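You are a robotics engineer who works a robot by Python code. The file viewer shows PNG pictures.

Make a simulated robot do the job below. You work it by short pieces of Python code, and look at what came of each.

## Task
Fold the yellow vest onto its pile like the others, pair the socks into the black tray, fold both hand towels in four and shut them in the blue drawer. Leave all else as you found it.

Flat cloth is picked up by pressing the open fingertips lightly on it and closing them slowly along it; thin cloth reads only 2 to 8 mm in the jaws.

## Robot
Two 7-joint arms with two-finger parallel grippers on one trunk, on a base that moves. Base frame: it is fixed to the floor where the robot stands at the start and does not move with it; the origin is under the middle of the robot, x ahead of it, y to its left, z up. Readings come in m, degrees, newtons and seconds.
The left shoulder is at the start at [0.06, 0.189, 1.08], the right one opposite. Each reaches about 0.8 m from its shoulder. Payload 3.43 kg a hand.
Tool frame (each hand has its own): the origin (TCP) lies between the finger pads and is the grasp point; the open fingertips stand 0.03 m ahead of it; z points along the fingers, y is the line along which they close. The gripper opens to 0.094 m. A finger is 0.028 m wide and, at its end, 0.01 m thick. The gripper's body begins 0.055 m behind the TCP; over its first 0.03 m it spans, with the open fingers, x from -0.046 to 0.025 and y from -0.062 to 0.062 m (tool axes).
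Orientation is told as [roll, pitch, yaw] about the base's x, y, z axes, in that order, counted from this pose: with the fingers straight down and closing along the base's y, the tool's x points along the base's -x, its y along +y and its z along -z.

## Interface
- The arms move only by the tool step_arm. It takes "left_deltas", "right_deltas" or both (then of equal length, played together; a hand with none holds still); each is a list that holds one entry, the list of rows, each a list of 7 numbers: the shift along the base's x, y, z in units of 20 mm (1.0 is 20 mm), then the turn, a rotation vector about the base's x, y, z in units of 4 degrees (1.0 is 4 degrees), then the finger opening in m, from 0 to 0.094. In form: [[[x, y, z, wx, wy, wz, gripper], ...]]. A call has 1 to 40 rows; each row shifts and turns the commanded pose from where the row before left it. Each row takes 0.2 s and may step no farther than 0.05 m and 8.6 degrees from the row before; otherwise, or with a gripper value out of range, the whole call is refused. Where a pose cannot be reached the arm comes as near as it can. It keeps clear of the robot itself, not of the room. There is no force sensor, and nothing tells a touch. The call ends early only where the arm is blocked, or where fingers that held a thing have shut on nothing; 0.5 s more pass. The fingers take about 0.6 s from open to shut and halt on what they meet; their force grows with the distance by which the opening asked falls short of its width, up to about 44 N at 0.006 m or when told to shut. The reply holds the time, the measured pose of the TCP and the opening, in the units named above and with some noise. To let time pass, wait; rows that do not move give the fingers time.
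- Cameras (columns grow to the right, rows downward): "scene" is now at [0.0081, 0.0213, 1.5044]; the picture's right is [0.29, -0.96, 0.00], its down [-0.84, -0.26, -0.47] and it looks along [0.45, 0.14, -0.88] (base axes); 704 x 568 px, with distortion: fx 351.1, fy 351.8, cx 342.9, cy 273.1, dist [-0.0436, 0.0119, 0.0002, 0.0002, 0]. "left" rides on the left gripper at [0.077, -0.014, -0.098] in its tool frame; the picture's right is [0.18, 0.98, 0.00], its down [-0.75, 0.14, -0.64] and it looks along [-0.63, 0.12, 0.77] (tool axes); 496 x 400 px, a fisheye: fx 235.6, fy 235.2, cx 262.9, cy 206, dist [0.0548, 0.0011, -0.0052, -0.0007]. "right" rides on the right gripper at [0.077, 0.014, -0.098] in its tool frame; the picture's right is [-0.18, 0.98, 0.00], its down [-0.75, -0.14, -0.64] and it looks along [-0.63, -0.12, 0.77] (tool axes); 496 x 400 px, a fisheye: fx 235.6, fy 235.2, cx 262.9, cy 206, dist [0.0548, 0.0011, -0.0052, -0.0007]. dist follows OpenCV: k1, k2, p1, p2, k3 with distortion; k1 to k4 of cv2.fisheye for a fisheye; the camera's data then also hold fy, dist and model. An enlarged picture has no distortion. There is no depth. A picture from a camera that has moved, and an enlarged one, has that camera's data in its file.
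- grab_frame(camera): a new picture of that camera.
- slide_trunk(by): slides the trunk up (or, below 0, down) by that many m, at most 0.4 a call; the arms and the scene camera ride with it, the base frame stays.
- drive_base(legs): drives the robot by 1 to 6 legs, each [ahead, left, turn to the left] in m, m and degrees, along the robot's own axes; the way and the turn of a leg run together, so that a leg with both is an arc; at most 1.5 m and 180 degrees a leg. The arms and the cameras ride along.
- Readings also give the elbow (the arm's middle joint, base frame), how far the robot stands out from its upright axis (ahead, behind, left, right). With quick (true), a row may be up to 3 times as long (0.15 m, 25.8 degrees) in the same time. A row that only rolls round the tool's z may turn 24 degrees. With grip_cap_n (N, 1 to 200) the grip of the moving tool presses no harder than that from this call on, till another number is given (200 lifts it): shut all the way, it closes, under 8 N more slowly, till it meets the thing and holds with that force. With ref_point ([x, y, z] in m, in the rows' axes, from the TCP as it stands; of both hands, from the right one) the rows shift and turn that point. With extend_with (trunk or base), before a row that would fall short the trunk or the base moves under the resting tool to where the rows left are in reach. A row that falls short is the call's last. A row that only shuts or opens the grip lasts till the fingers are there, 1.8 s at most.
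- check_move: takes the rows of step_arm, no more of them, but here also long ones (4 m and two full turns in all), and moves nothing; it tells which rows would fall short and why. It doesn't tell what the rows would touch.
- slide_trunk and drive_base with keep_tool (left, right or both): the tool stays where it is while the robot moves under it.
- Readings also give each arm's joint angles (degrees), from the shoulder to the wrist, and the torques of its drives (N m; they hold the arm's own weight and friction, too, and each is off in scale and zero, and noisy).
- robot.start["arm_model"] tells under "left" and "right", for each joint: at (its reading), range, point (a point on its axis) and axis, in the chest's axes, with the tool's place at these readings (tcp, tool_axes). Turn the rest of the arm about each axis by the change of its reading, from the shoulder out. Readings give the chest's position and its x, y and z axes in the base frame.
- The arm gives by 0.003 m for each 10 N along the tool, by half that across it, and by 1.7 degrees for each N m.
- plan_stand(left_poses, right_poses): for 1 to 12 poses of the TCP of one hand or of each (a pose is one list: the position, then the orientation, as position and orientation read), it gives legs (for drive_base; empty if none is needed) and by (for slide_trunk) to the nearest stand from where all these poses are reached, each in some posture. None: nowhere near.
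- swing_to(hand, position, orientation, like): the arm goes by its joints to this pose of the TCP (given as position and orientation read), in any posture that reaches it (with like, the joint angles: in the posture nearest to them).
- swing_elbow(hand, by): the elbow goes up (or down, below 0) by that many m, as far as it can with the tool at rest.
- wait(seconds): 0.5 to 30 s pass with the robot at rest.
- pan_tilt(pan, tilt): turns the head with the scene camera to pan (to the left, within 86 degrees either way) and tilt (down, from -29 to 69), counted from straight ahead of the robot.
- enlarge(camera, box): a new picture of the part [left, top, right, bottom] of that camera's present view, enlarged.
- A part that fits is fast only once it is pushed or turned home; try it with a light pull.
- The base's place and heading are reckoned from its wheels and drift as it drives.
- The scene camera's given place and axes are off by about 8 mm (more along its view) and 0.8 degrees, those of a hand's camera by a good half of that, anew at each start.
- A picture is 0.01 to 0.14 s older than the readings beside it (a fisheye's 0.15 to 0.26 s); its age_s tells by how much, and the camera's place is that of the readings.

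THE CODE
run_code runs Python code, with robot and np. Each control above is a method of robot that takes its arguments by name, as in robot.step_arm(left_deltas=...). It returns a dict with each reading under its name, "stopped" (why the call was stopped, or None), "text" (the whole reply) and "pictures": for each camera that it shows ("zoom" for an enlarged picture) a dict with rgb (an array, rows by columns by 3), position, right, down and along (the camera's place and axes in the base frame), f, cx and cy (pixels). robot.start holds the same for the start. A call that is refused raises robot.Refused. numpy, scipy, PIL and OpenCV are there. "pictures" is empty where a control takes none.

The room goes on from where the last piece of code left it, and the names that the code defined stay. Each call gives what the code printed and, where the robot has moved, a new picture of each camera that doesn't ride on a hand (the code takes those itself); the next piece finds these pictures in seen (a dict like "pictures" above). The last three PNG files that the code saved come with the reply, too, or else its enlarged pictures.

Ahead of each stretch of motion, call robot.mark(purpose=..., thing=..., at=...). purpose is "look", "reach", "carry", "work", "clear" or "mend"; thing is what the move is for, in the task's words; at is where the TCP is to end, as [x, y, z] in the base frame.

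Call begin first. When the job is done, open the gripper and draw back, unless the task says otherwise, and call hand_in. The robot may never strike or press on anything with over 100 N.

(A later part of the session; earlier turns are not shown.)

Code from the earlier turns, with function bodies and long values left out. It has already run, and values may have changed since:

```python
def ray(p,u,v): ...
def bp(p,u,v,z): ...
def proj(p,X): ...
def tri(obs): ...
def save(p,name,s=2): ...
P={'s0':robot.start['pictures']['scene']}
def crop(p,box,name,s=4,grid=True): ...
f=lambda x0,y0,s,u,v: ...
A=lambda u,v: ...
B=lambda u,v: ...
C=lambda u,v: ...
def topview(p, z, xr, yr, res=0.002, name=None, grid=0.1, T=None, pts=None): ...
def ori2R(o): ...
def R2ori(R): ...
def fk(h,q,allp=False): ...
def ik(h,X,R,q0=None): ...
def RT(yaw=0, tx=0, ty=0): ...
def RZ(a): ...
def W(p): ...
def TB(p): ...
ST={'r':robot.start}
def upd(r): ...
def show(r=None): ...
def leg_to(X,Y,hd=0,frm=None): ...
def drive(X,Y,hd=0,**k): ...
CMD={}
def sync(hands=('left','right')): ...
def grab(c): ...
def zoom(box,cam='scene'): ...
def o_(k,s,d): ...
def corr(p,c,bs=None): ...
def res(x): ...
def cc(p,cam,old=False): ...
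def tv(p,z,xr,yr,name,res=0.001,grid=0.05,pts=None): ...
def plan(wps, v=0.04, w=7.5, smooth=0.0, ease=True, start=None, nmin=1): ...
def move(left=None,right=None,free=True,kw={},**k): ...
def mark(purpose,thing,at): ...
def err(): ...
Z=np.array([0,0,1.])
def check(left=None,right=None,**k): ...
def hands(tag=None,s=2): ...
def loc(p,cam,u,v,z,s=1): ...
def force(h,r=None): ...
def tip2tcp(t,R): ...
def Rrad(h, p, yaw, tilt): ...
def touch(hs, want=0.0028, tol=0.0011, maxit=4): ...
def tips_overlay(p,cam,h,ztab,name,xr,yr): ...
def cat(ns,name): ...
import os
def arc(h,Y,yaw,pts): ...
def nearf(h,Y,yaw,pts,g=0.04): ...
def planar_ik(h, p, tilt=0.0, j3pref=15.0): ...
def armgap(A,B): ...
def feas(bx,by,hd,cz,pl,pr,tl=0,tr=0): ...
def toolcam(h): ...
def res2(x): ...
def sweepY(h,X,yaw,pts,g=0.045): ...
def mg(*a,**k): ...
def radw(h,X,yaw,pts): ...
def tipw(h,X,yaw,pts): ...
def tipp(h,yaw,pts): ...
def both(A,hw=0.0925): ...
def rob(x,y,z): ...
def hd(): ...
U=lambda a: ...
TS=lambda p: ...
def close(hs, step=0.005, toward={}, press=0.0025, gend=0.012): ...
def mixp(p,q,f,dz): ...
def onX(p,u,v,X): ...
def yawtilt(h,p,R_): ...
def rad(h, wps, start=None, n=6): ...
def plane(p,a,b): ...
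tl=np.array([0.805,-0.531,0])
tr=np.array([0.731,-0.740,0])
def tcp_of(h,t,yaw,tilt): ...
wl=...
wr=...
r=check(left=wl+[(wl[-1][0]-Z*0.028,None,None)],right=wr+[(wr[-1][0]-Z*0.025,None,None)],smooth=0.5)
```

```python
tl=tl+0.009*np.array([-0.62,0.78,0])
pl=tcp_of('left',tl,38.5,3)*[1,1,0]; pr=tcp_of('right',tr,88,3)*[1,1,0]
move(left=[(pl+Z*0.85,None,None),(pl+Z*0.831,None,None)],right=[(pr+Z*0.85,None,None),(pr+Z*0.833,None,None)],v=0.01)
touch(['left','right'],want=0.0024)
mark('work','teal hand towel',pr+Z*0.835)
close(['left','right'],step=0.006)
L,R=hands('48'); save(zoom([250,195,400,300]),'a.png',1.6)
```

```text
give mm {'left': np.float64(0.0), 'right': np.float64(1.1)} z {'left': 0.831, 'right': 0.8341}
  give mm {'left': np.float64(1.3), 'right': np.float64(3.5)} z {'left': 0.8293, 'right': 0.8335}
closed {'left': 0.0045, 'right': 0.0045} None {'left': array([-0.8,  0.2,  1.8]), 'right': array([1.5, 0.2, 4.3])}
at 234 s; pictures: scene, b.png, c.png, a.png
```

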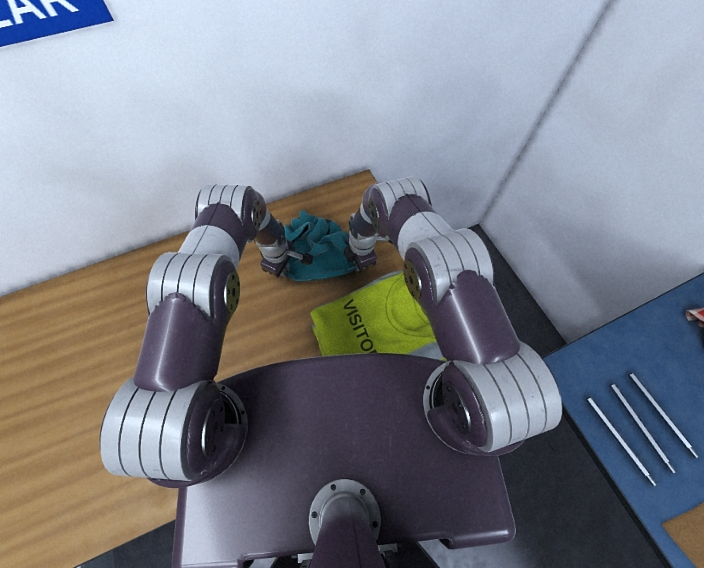

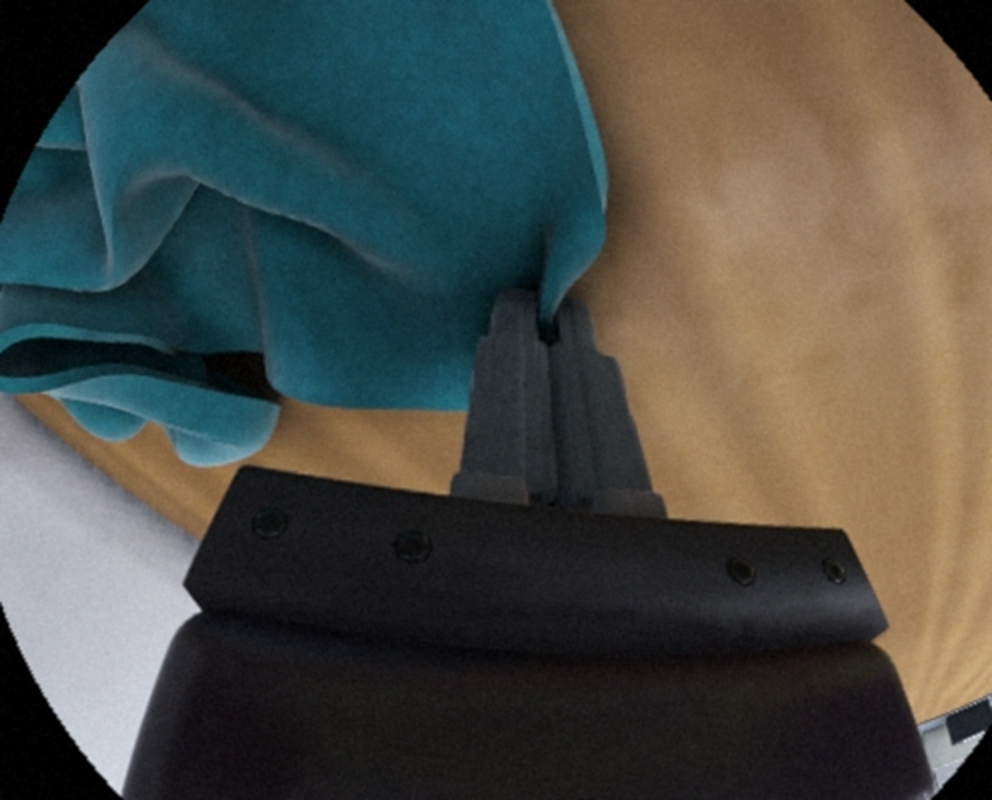

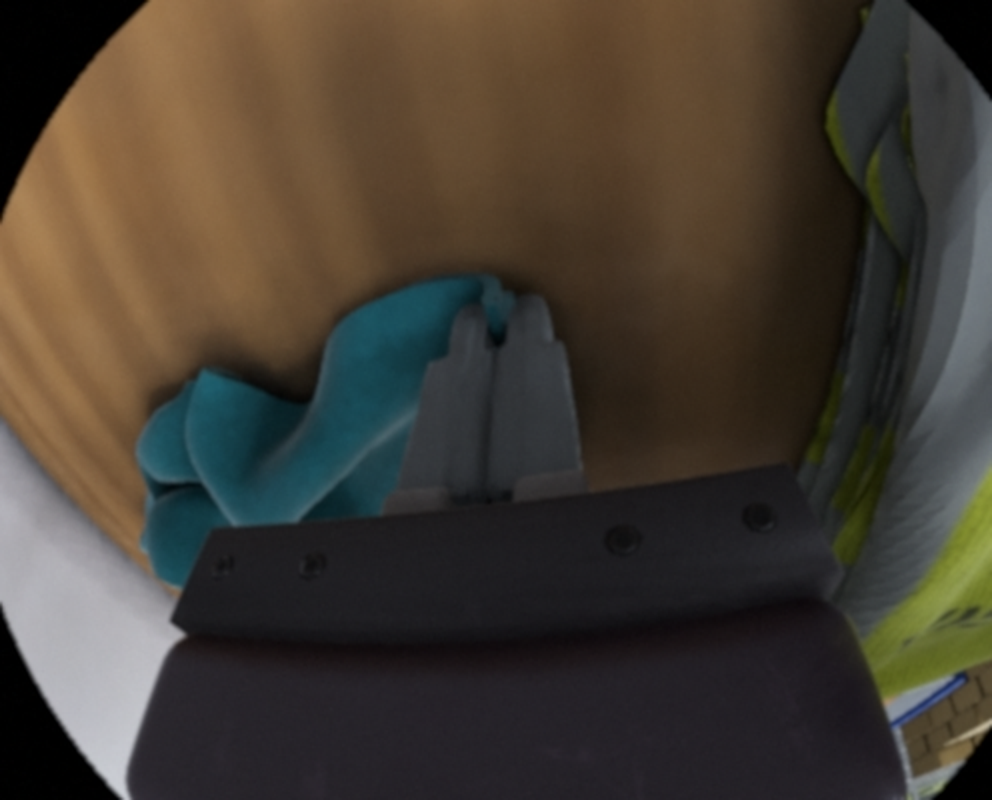

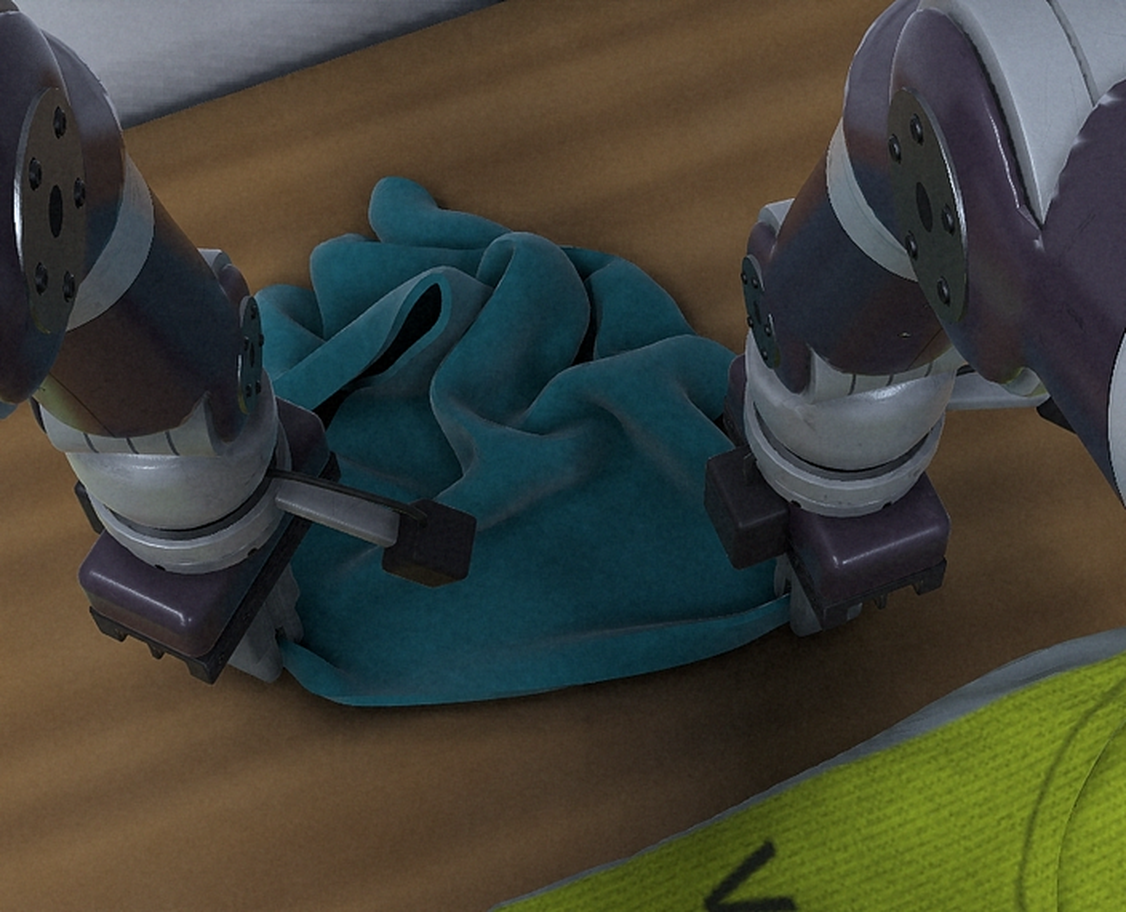

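```python
sync()
def pair(x,yc,z,half,tilt,g=None):
    out={}
    for h,s in (('left',1),('right',-1)):
        t=rob(x,yc+s*half,z+(0.0015 if h=='right' else -0.0015)); out[h]=(tcp_of(h,t,hd()+90,tilt),hd()+90,tilt,g)
    return out
def pairs(L_): return rad('left',[p['left'] for p in L_]),rad('right',[p['right'] for p in L_])
m=(CMD['left'][0]+CMD['right'][0])/2; b=ST['r']['robot x, y, heading']; print(RZ(-hd())@(m-TB([b[0],b[1],0])))
wl,wr=pairs([pair(0.52,0.015,0.88,0.117,3),pair(0.53,0.01,1.05,0.119,12),pair(0.52,0.0,1.27,0.120,30)])
r=check(left=wl,right=wr,smooth=0.5)
if 'every row' in r['text']:
    mark('work','teal hand towel',wr[-1][0]+Z*0.09)
    move(left=wl,right=wr,smooth=0.5,v=0.035)
    r=upd(robot.slide_trunk(by=0.09)); sync(); show()
    L,R=hands('49')
```

```text
[0.5077 0.0131 0.832 ]
16 rows: every row is in reach
t 239.3 stopped None | base [ 0.2811 -0.4742] -19.5 chest z 1.4042 out [0.53, 0.26, 0.26, 0.26]
  left [ 0.7981 -0.5284  1.3827] [-29.    4.3  69.4] w 0.0045 q [-8.7, 13.5, 2.4, 112.1, -0.2, 22.6, 99.0] tq [2.39, -10.43, -9.09, -5.59, -0.39, -0.5, 0.07]
  right [ 0.7151 -0.7572  1.3828] [-29.3  -4.4  71.9] w 0.0039 q [-8.3, 8.4, 11.5, 107.4, 1.2, 22.9, -83.0] tq [2.31, -14.33, -9.5, -4.36, -0.39, -0.59, 0.16]
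at 239 s; pictures: scene, b.png, c.png
```

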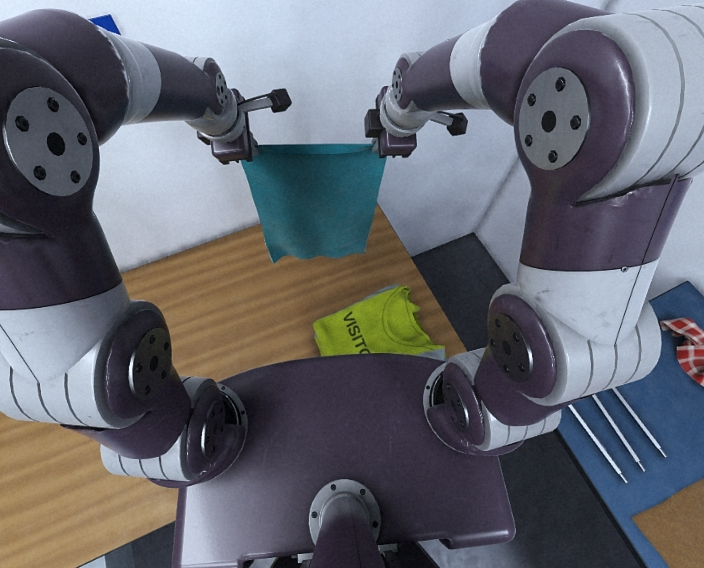

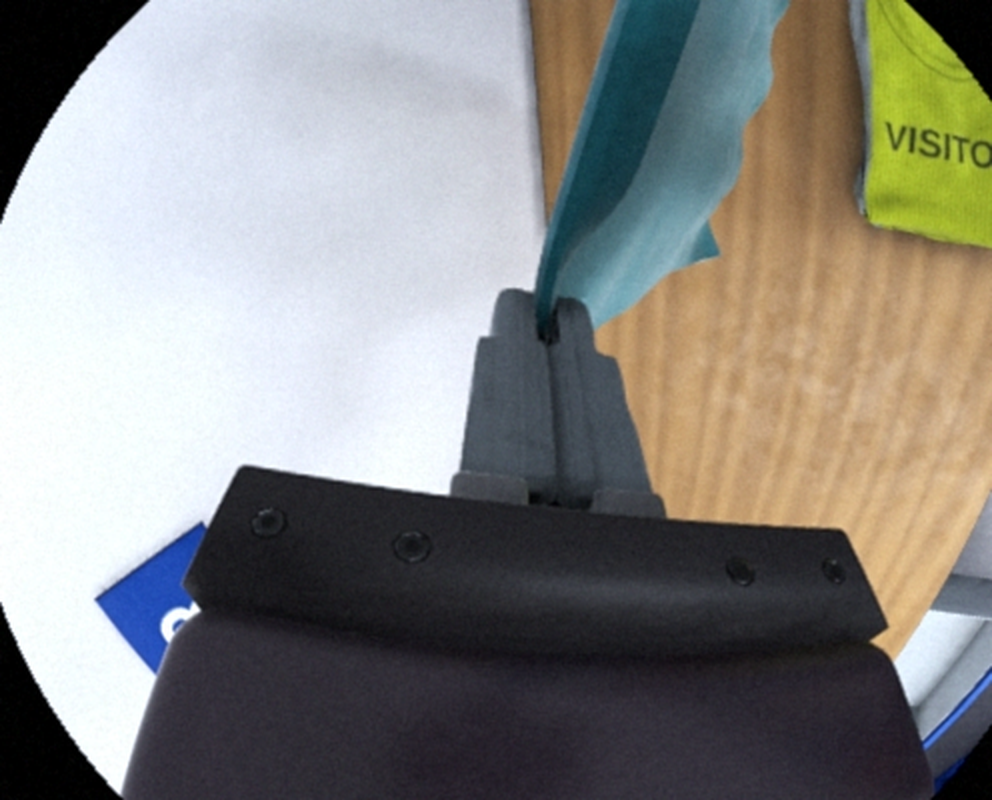

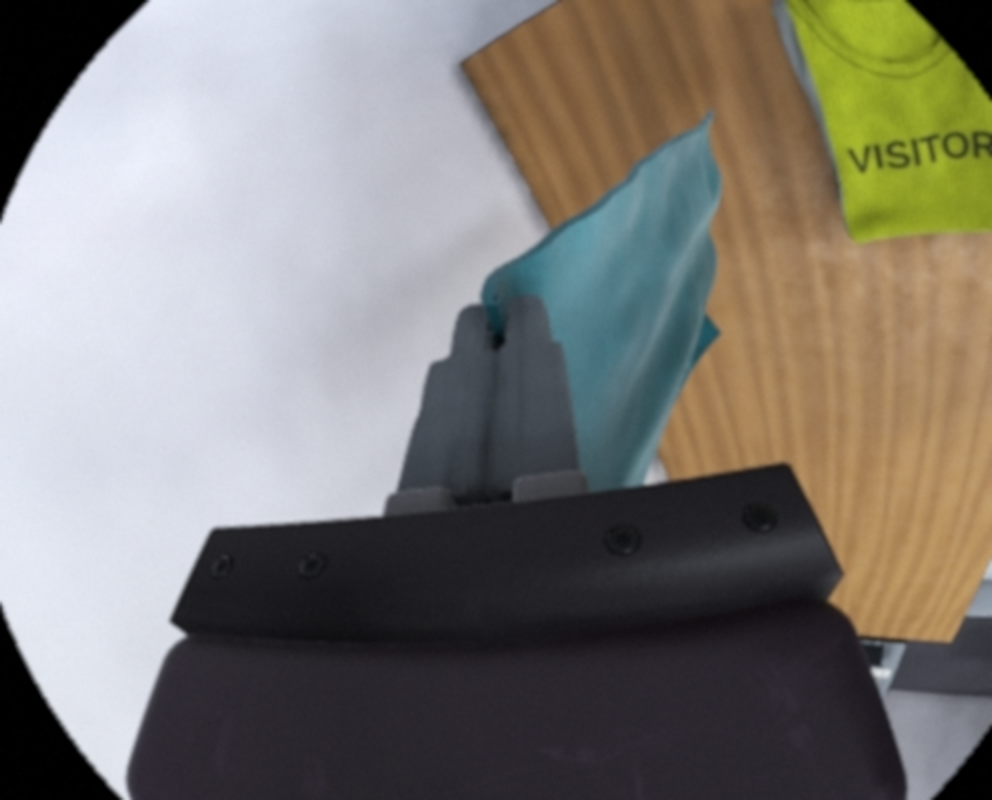

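```python
P['z49']=zoom([225,125,410,280]); save(P['z49'],'a.png',1.6); S=cc(grab('scene'),'scene')
for obs in [[(S,273,263),(cc(L,'left'),719/2,255/2),(cc(R,'right'),719/2,332/2)],[(S,365,252),(cc(R,'right'),712/2,115/2)]]:
    X_,e=tri(obs); print(TB(X_),e)
print([CMD[h][0]+0.03*CMD[h][1][:,2] for h in CMD])
```

```text
[ 0.8001 -0.5054  0.982 ] [np.float64(0.0025521724669489896), np.float64(0.012772826884600531), np.float64(0.010522943044281445)]
[ 0.7325 -0.7538  0.9781] [np.float64(0.00271677981881827), np.float64(0.002716779818818313)]
[array([ 0.811 , -0.5353,  1.3565]), array([ 0.7297, -0.7598,  1.3567])]
at 242 s; pictures: a.png
```

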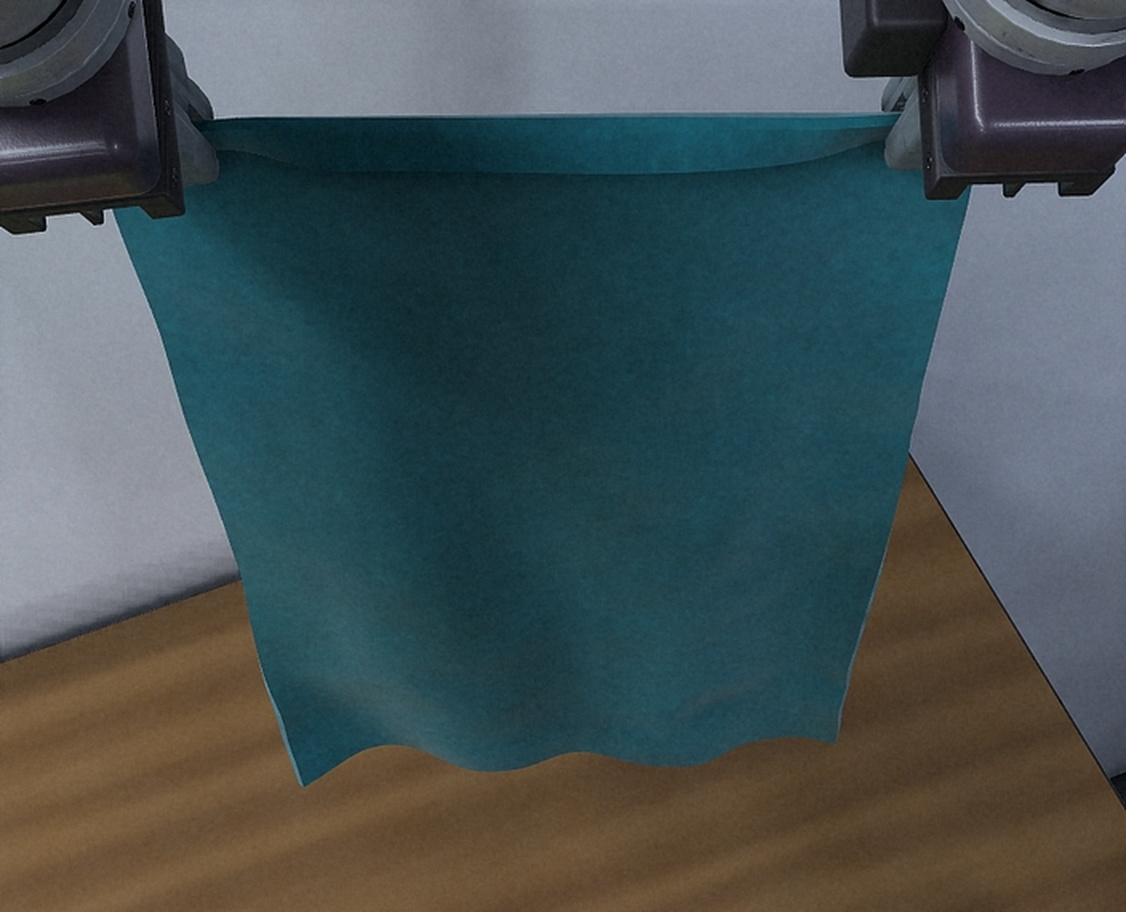

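```python
cz=1.30
for (tx,ty) in [(0.42,0.0),(0.45,0.0),(0.42,-0.06),(0.42,0.06)]:
  for al in [40,45,50,55,60]:
    T_=np.array([tx,ty,0]); u=U(al); n=U(al+90); out=[]
    for s,z,t in [(-0.13,1.21,12),(0.08,1.02,0),(-0.09,0.845,0)]:
        c=T_+u*s+Z*z; out.append(mg(0,0,0,cz,c+n*0.119,c-n*0.119,t,t))
    c=T_+Z*0.835; out.append(mg(0,0,0,cz,c+u*0.073,c-u*0.073))
    c=T_+Z*1.0; out.append(mg(0,0,0,cz,c+u*0.073,c-u*0.073))
    print((tx,ty),al,out)
```

```text
(0.42, 0.0) 40 [0.147, 0.135, 0.048, 0.03, 0.05]
(0.42, 0.0) 45 [0.14, 0.128, 0.038, 0.036, 0.054]
(0.42, 0.0) 50 [0.129, 0.119, 0.029, 0.042, 0.056]
(0.42, 0.0) 55 [0.118, 0.11, 0.021, 0.048, 0.056]
(0.42, 0.0) 60 [0.107, 0.1, 0.013, 0.053, 0.056]
(0.45, 0.0) 40 [0.146, 0.133, 0.064, 0.042, 0.049]
(0.45, 0.0) 45 [0.135, 0.126, 0.055, 0.048, 0.053]
(0.45, 0.0) 50 [0.124, None, 0.046, 0.054, 0.056]
(0.45, 0.0) 55 [0.113, None, 0.037, 0.056, 0.056]
(0.45, 0.0) 60 [0.101, None, 0.03, 0.056, 0.056]
(0.42, -0.06) 40 [0.122, 0.128, 0.05, 0.041, 0.051]
(0.42, -0.06) 45 [0.112, 0.119, 0.041, 0.046, 0.056]
(0.42, -0.06) 50 [0.101, 0.11, 0.033, 0.052, 0.056]
(0.42, -0.06) 55 [0.087, 0.099, 0.026, 0.056, 0.056]
(0.42, -0.06) 60 [0.073, 0.087, 0.019, 0.056, 0.056]
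(0.42, 0.06) 40 [0.148, 0.142, 0.051, 0.033, 0.051]
(0.42, 0.06) 45 [0.147, 0.136, 0.039, 0.039, 0.054]
(0.42, 0.06) 50 [0.146, 0.129, 0.028, 0.045, 0.056]
(0.42, 0.06) 55 [0.135, None, 0.018, 0.051, 0.056]
(0.42, 0.06) 60 [0.124, None, 0.01, 0.056, 0.056]
at 242 s; pictures: none, as the robot has not moved
```

```python
import inspect
show()
print(ST['r']['text'])
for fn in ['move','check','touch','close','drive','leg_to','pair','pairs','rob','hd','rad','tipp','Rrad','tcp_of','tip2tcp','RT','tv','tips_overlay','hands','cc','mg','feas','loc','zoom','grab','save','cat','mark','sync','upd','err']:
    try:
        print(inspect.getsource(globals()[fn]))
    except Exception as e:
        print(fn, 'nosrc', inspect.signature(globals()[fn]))
```

```text
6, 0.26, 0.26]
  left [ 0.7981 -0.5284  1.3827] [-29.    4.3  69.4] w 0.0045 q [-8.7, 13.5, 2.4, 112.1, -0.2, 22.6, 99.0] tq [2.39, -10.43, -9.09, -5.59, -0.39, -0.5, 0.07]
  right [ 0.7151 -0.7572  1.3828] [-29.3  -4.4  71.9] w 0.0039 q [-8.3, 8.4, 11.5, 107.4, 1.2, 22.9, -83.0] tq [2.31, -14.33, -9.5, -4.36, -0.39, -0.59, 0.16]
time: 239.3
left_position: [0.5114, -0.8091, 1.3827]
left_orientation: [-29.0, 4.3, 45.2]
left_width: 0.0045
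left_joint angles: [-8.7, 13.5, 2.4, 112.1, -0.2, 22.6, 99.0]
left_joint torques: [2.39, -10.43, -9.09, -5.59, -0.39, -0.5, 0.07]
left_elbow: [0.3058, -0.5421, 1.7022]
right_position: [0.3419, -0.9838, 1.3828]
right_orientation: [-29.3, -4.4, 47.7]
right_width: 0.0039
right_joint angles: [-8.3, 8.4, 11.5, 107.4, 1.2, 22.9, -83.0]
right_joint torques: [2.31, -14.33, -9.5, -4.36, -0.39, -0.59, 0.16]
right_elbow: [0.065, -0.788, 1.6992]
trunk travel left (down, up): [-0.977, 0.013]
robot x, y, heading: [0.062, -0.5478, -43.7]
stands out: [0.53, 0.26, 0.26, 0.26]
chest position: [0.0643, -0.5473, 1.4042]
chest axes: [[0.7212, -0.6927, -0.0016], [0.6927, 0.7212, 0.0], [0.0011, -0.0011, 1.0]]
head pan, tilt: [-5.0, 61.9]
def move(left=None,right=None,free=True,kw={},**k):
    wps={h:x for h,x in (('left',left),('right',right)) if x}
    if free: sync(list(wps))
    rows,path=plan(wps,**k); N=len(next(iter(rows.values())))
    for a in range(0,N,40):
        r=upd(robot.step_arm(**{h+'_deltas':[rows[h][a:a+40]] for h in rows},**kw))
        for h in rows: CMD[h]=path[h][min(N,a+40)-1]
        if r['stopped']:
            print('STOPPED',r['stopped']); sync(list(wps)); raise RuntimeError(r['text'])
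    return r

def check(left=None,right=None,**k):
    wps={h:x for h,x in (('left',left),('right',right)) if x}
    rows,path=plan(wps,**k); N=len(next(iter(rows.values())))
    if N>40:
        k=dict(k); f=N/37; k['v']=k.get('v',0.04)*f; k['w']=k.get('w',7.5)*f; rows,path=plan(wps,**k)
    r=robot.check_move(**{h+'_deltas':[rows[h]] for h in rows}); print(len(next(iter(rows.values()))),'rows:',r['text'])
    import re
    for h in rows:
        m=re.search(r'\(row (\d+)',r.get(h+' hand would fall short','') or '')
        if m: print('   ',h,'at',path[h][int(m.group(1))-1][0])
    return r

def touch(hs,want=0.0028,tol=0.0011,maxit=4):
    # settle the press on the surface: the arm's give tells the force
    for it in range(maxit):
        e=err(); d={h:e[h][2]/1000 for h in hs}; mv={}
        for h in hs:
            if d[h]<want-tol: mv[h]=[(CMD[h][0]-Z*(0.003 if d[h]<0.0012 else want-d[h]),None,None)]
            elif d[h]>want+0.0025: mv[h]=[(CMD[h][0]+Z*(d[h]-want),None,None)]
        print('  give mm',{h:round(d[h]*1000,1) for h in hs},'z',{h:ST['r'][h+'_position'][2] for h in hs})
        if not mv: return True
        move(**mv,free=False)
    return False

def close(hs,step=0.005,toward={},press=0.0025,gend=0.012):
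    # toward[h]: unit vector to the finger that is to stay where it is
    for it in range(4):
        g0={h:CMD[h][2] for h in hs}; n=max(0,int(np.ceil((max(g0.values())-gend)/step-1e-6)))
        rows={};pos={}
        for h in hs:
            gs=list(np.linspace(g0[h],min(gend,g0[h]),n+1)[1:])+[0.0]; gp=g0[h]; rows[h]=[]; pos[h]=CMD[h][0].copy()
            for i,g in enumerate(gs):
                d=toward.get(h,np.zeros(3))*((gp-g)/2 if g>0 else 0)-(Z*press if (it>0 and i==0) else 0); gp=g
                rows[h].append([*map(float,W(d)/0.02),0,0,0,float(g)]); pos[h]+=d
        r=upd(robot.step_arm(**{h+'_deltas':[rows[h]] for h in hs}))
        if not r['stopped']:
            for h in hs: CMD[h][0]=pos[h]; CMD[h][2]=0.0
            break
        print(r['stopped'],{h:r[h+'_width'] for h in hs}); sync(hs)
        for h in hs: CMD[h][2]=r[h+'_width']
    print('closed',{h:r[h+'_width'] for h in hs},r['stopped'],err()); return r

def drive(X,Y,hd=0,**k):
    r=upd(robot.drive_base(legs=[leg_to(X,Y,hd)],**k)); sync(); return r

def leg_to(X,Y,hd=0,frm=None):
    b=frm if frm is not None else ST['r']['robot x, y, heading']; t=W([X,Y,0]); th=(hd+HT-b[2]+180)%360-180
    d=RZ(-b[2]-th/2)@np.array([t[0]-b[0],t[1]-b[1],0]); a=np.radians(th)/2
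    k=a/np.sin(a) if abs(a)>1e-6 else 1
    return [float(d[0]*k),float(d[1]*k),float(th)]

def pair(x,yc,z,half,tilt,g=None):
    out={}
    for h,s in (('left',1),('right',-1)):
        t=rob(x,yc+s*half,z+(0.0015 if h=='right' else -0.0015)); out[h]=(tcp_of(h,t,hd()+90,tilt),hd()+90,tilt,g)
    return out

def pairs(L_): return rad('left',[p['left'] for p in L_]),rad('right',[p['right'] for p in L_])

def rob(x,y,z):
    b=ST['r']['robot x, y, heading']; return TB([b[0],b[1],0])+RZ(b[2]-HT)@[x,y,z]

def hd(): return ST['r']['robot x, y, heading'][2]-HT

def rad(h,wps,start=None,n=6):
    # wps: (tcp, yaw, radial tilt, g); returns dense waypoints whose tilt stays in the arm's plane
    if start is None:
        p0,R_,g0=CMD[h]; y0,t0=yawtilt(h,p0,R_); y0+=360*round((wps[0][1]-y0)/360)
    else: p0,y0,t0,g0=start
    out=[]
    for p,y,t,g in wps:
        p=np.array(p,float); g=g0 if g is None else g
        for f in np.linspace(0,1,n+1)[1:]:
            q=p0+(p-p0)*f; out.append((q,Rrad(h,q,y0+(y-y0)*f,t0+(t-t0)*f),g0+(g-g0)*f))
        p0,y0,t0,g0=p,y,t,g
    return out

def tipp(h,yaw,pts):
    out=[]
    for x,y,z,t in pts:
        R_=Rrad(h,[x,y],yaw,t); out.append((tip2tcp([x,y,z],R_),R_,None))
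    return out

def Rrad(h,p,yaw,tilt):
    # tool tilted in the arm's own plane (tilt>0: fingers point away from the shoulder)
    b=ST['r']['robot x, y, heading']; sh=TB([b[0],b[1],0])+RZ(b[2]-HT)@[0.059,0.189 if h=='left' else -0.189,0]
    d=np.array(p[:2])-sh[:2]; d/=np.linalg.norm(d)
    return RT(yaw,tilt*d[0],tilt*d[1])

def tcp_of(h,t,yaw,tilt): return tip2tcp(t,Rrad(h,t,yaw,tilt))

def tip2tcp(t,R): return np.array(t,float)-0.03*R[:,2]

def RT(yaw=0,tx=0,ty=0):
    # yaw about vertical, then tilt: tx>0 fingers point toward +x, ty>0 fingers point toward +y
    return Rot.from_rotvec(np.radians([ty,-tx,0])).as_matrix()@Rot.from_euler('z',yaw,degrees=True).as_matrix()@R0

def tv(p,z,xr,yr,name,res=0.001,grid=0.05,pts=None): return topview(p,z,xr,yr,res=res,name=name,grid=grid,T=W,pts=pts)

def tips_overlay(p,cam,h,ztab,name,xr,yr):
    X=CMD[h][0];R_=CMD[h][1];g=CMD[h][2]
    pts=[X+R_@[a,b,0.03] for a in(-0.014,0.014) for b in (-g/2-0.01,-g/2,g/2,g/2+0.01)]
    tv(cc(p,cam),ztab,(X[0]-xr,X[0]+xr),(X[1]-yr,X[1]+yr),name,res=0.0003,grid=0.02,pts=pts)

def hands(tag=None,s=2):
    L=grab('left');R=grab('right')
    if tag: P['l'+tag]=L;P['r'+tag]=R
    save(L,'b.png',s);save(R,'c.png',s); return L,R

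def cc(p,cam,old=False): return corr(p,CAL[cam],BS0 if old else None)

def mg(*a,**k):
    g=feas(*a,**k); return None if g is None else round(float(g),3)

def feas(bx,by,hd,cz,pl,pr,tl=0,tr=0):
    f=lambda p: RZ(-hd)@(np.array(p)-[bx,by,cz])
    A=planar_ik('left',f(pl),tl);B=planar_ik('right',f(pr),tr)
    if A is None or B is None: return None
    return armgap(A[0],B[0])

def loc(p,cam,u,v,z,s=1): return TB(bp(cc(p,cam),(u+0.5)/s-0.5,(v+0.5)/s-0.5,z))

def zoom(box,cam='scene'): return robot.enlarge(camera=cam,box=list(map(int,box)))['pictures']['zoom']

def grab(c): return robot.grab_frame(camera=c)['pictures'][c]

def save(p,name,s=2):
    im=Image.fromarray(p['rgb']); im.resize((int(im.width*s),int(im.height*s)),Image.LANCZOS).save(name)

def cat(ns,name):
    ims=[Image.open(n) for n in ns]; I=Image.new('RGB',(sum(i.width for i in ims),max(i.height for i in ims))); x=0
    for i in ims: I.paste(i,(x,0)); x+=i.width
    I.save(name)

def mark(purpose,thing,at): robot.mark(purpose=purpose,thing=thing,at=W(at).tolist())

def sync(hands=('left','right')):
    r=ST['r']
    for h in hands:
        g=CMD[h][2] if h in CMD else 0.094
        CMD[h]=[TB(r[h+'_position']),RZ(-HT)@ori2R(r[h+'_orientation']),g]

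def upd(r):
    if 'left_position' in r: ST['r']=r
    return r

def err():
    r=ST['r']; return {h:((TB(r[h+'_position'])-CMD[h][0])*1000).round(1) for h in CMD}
at 242 s; pictures: none, as the robot has not moved
```

```python
S=grab('scene'); save(S,'a.png',2); L,R=hands('70')
```

```text
at 242 s; pictures: a.png, b.png, c.png
```

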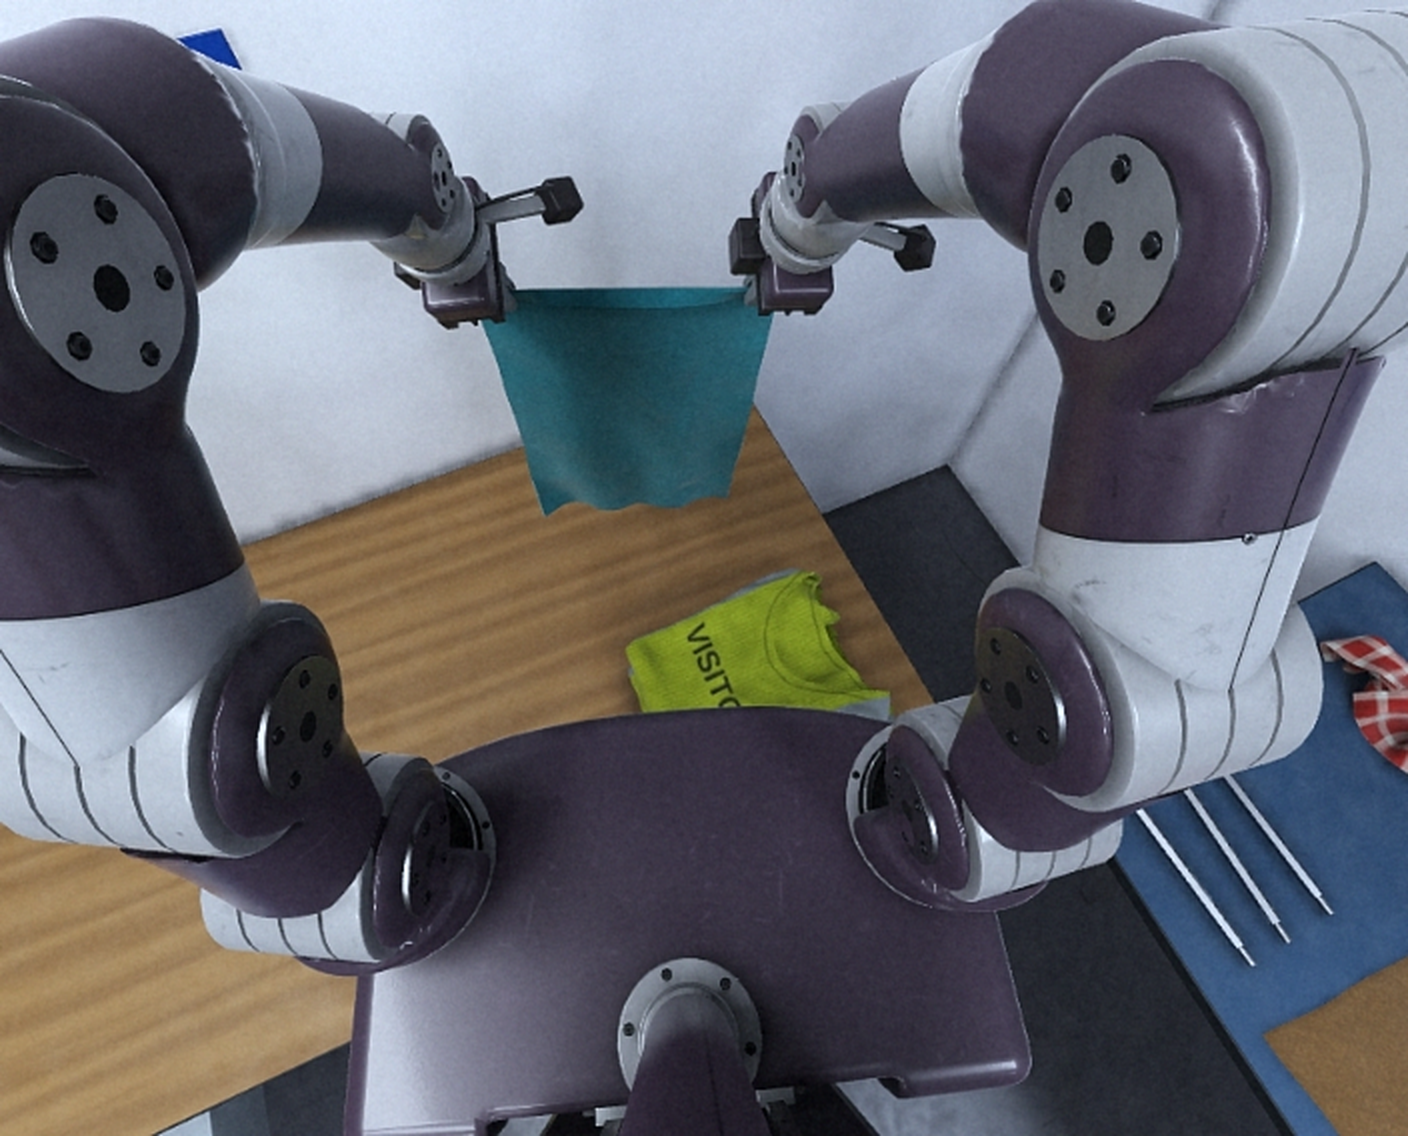

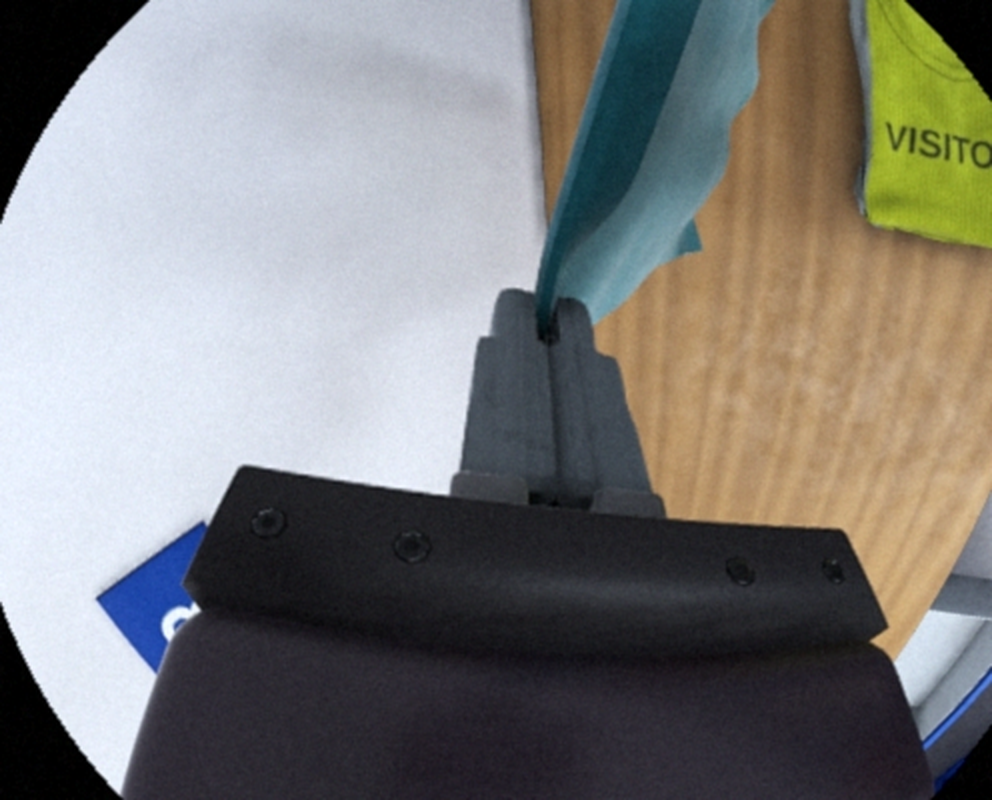

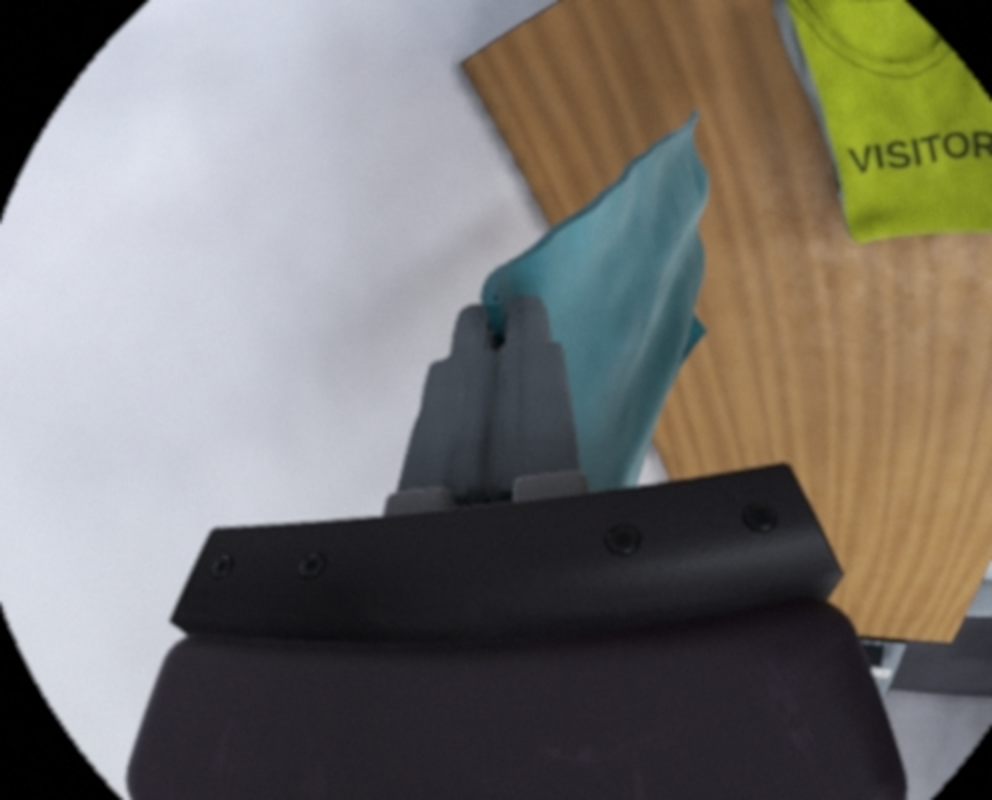

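```python
am=robot.start['arm_model']
for h in ('left','right'):
    m=am[h]; print(h,[ (j['range']) for j in (m['joints'] if 'joints' in m else [])] or m)
def lp(c,ang,s,z,half):
    d=U(ang); n=U(ang+90)
    return np.array([c[0],c[1],0])+d*s+n*half+Z*z, np.array([c[0],c[1],0])+d*s-n*half+Z*z
for c,ang in (((0.45,0),42),((0.45,0.03),35),((0.43,0.03),30),((0.42,-0.06),42)):
    print(c,ang)
    for cz in (1.30,):
        for s,z in ((-0.11,1.20),(0,1.08),(0.105,0.97),(0.0,0.90),(-0.09,0.805)):
            a,b=lp(c,ang,s,z+0.03,0.119)
            out=[]
            for tl,tr in ((0,0),(0,15),(10,20),(15,30)):
                out.append(mg(0,0,0,cz,a,b,tl,tr))
            az=np.degrees(np.arctan2(a[1]-0.189,a[0]-0.059))
            print('  ',s,z,out,'j7L',round(90+ang-az))
        a=np.array([*c,0.83])+U(ang)*0.08; b=np.array([*c,0.83])-U(ang)*0.08
        print('   2nd',mg(0,0,0,cz,a,b,0,0),mg(0,0,0,cz,a,b,10,0),mg(0,0,0,cz,a,b,0,-10))
```

```text
left {'at': [17.87, 9.95, 28.37, 125.16, -0.06, 17.07, -18.02], 'range': [[-129.0, 129.0], [-18.0, 155.0], [-26.0, 95.0], [2.0, 147.0], [-164.0, 164.0], [-115.0, 55.0], [-172.0, 172.0]], 'point': [[0.059, 0.1881, -0.0994], [0.0588, 0.188, 0.0006], [0.0848, 0.1963, 0.157], [0.2043, 0.2348, 0.2602], [0.2594, 0.2526, 0.1872], [0.3094, 0.2688, 0.0109], [0.3088, 0.2686, -0.0591]], 'axis': [[-0.0011, -0.0008, 1.0], [-0.3069, 0.9517, 0.0004], [-0.3069, 0.9517, 0.0004], [-0.3069, 0.9517, 0.0004], [-0.2716, -0.088, 0.9584], [-0.306, 0.952, 0.0007], [0.0083, 0.0019, 1.0]], 'slides': [False, False, False, False, False, False, False], 'tcp': [0.3077, 0.2684, -0.1941], 'tool_axes': [[-1.0, 0.0036, 0.0083], [0.0036, 1.0, -0.002], [-0.0083, -0.0019, -1.0]]}
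right {'at': [-33.59, 26.78, 29.81, 120.81, -0.3, 2.12, 33.88], 'range': [[-129.0, 129.0], [-18.0, 155.0], [-26.0, 95.0], [2.0, 147.0], [-164.0, 164.0], [-115.0, 55.0], [-172.0, 172.0]], 'point': [[0.059, -0.1896, -0.0997], [0.0588, -0.1897, 0.0003], [0.1183, -0.1502, 0.1421], [0.2445, -0.0664, 0.2008], [0.2767, -0.045, 0.116], [0.2839, -0.0402, -0.0677], [0.2845, -0.0398, -0.1377]], 'axis': [[0.0011, 0.0008, -1.0], [-0.5532, 0.833, 0.0001], [-0.5532, 0.833, 0.0001], [-0.5532, 0.833, 0.0001], [0.0389, 0.0259, -0.9989], [-0.5575, 0.8302, -0.0002], [0.0083, 0.0053, -1.0]], 'slides': [False, False, False, False, False, False, False], 'tcp': [0.2856, -0.0391, -0.2727], 'tool_axes': [[-1.0, 0.0, -0.0083], [0.0, 1.0, 0.0053], [0.0083, 0.0053, -1.0]]}
(0.45, 0) 42
   -0.11 1.2 [0.111, 0.106, 0.13, 0.137] j7L 169
   0 1.08 [0.129, 0.124, 0.144, 0.142] j7L 150
   0.105 0.97 [None, 0.131, 0.145, 0.144] j7L 136
   0.0 0.9 [0.11, 0.108, 0.107, 0.106] j7L 150
   -0.09 0.805 [0.06, 0.06, 0.06, 0.06] j7L 165
   2nd 0.053 0.053 0.037
(0.45, 0.03) 35
   -0.11 1.2 [0.132, 0.129, 0.146, 0.143] j7L 153
   0 1.08 [0.142, 0.139, 0.147, 0.145] j7L 136
   0.105 0.97 [None, 0.144, 0.148, 0.146] j7L 125
   0.0 0.9 [0.131, 0.128, 0.127, 0.127] j7L 136
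   -0.09 0.805 [0.075, 0.075, 0.075, 0.075] j7L 149
   2nd 0.041 0.041 0.027
(0.43, 0.03) 30
   -0.11 1.2 [0.142, 0.139, 0.147, 0.145] j7L 147
   0 1.08 [0.147, 0.145, 0.148, 0.147] j7L 130
   0.105 0.97 [0.148, 0.147, 0.148, 0.147] j7L 120
   0.0 0.9 [0.13, 0.129, 0.129, 0.128] j7L 130
   -0.09 0.805 [0.074, 0.074, 0.074, 0.074] j7L 143
   2nd 0.024 0.023 0.019
(0.42, -0.06) 42
   -0.11 1.2 [0.097, 0.088, 0.114, 0.121] j7L 182
   0 1.08 [0.125, 0.116, 0.138, 0.138] j7L 162
   0.105 0.97 [0.125, 0.125, 0.138, 0.139] j7L 146
   0.0 0.9 [0.091, 0.089, 0.089, 0.088] j7L 162
   -0.09 0.805 [0.047, 0.047, 0.047, 0.046] j7L 178
   2nd 0.053 0.054 0.04
at 242 s; pictures: none, as the robot has not moved
```

```python
mark('carry','teal hand towel',[0.62,-0.25,1.25])
r=drive(0.20,-0.24,0); print(r['stopped'])
upd(robot.slide_trunk(by=-0.10)); sync(); show()
def lay(c,ang,s,z,half,tl,tr,g=None,off=0):
    out={}
    for h,sg,t in (('left',1,tl),('right',-1,tr)):
        q=np.array([c[0],c[1],0])+U(ang)*s+U(ang+90)*(sg*half+off)+Z*(z+(0.0015 if h=='right' else -0.0015))
        out[h]=(tcp_of(h,q,ang+90,t),ang+90,t,g)
    return out
C1=rob(0.44,0.02,0); A1=hd()+38; print(C1,A1)
H=0.1185
pts=[lay(C1,A1,-0.06,1.235,H,14,22),lay(C1,A1,-0.108,1.195,H,6,16),lay(C1,A1,-0.10,1.172,H,6,16),lay(C1,A1,0.0,1.078,H,8,18),lay(C1,A1,0.112,0.968,H,10,20)]
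l,r_=pairs(pts); r=check(left=l,right=r_,v=0.03)
S=grab('scene'); P['s71']=S; save(S,'a.png',2)
```

```text
None
t 246.3 stopped None | base [ 0.2006 -0.2348] -0.2 chest z 1.304 out [0.53, 0.26, 0.26, 0.26]
  left [ 0.7028 -0.1164  1.2848] [-29.2   4.4  88.6] w 0.0045 q [-8.7, 13.1, 2.6, 112.1, 0.4, 22.7, 98.3] tq [2.37, -9.28, -8.47, -5.0, -0.05, -0.56, 0.16]
  right [ 0.7009 -0.3591  1.2859] [-29.6  -4.7  91. ] w 0.0039 q [-8.4, 8.1, 11.3, 107.7, 1.2, 22.9, -82.5] tq [1.5, -12.63, -8.68, -4.01, -0.38, -0.75, -0.01]
[ 0.6406 -0.2163  0.    ] 37.8
21 rows: every row is in reach
at 246 s; pictures: scene, a.png
```

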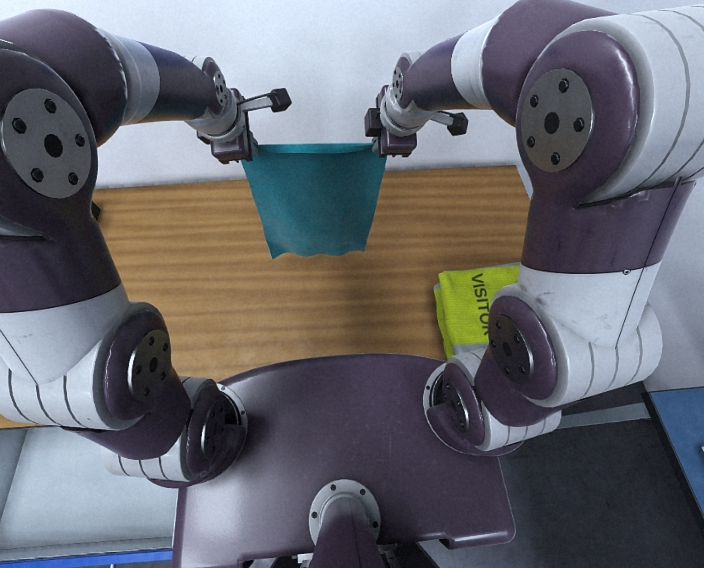

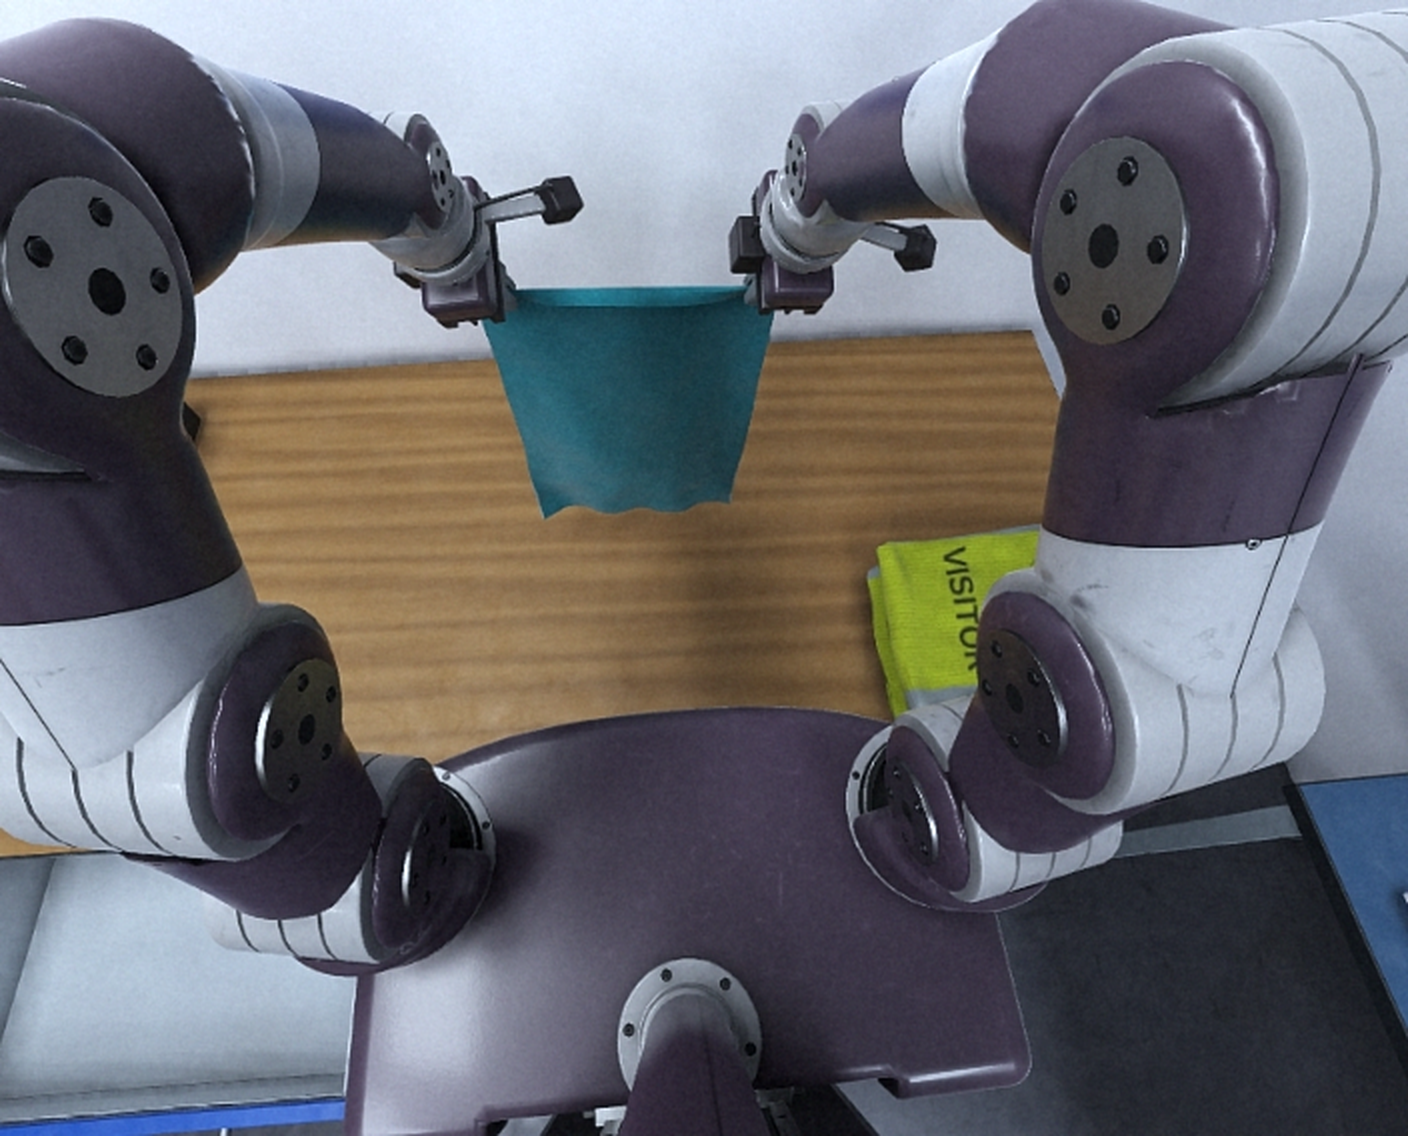

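```python
pts=[lay(C1,A1,-0.085,1.235,H,12,20),lay(C1,A1,-0.128,1.198,H,6,16),lay(C1,A1,-0.105,1.171,H,6,16),lay(C1,A1,-0.04,1.156,H,7,17),lay(C1,A1,0.116,0.966,H,10,20)]
l,r_=pairs(pts); r=check(left=l,right=r_,v=0.028)
if 'every row' in r['text']:
    mark('work','teal hand towel: first fold',l[-1][0])
    move(left=l,right=r_,v=0.028,smooth=0.3); show()
    S=grab('scene'); P['s72']=S; save(S,'a.png',2); L,R=hands('72')
```

```text
24 rows: every row is in reach
t 253.1 stopped None | base [ 0.2006 -0.2348] -0.2 chest z 1.3039 out [0.63, 0.26, 0.26, 0.27]
  left [ 0.6552 -0.0502  0.9927] [ -7.8   6.  127.2] w 0.0045 q [-0.5, 43.3, 22.4, 102.3, -2.8, 2.0, 131.1] tq [0.91, -13.46, -8.23, -1.86, 0.05, -0.19, 0.13]
  right [ 0.7953 -0.2421  0.9936] [-18.8   6.5 127.1] w 0.0039 q [-18.9, 62.3, 14.2, 66.0, 0.0, 17.6, -109.5] tq [0.33, -24.75, -10.93, -3.58, -0.01, -0.61, -0.05]
at 253 s; pictures: scene, a.png, b.png, c.png
```

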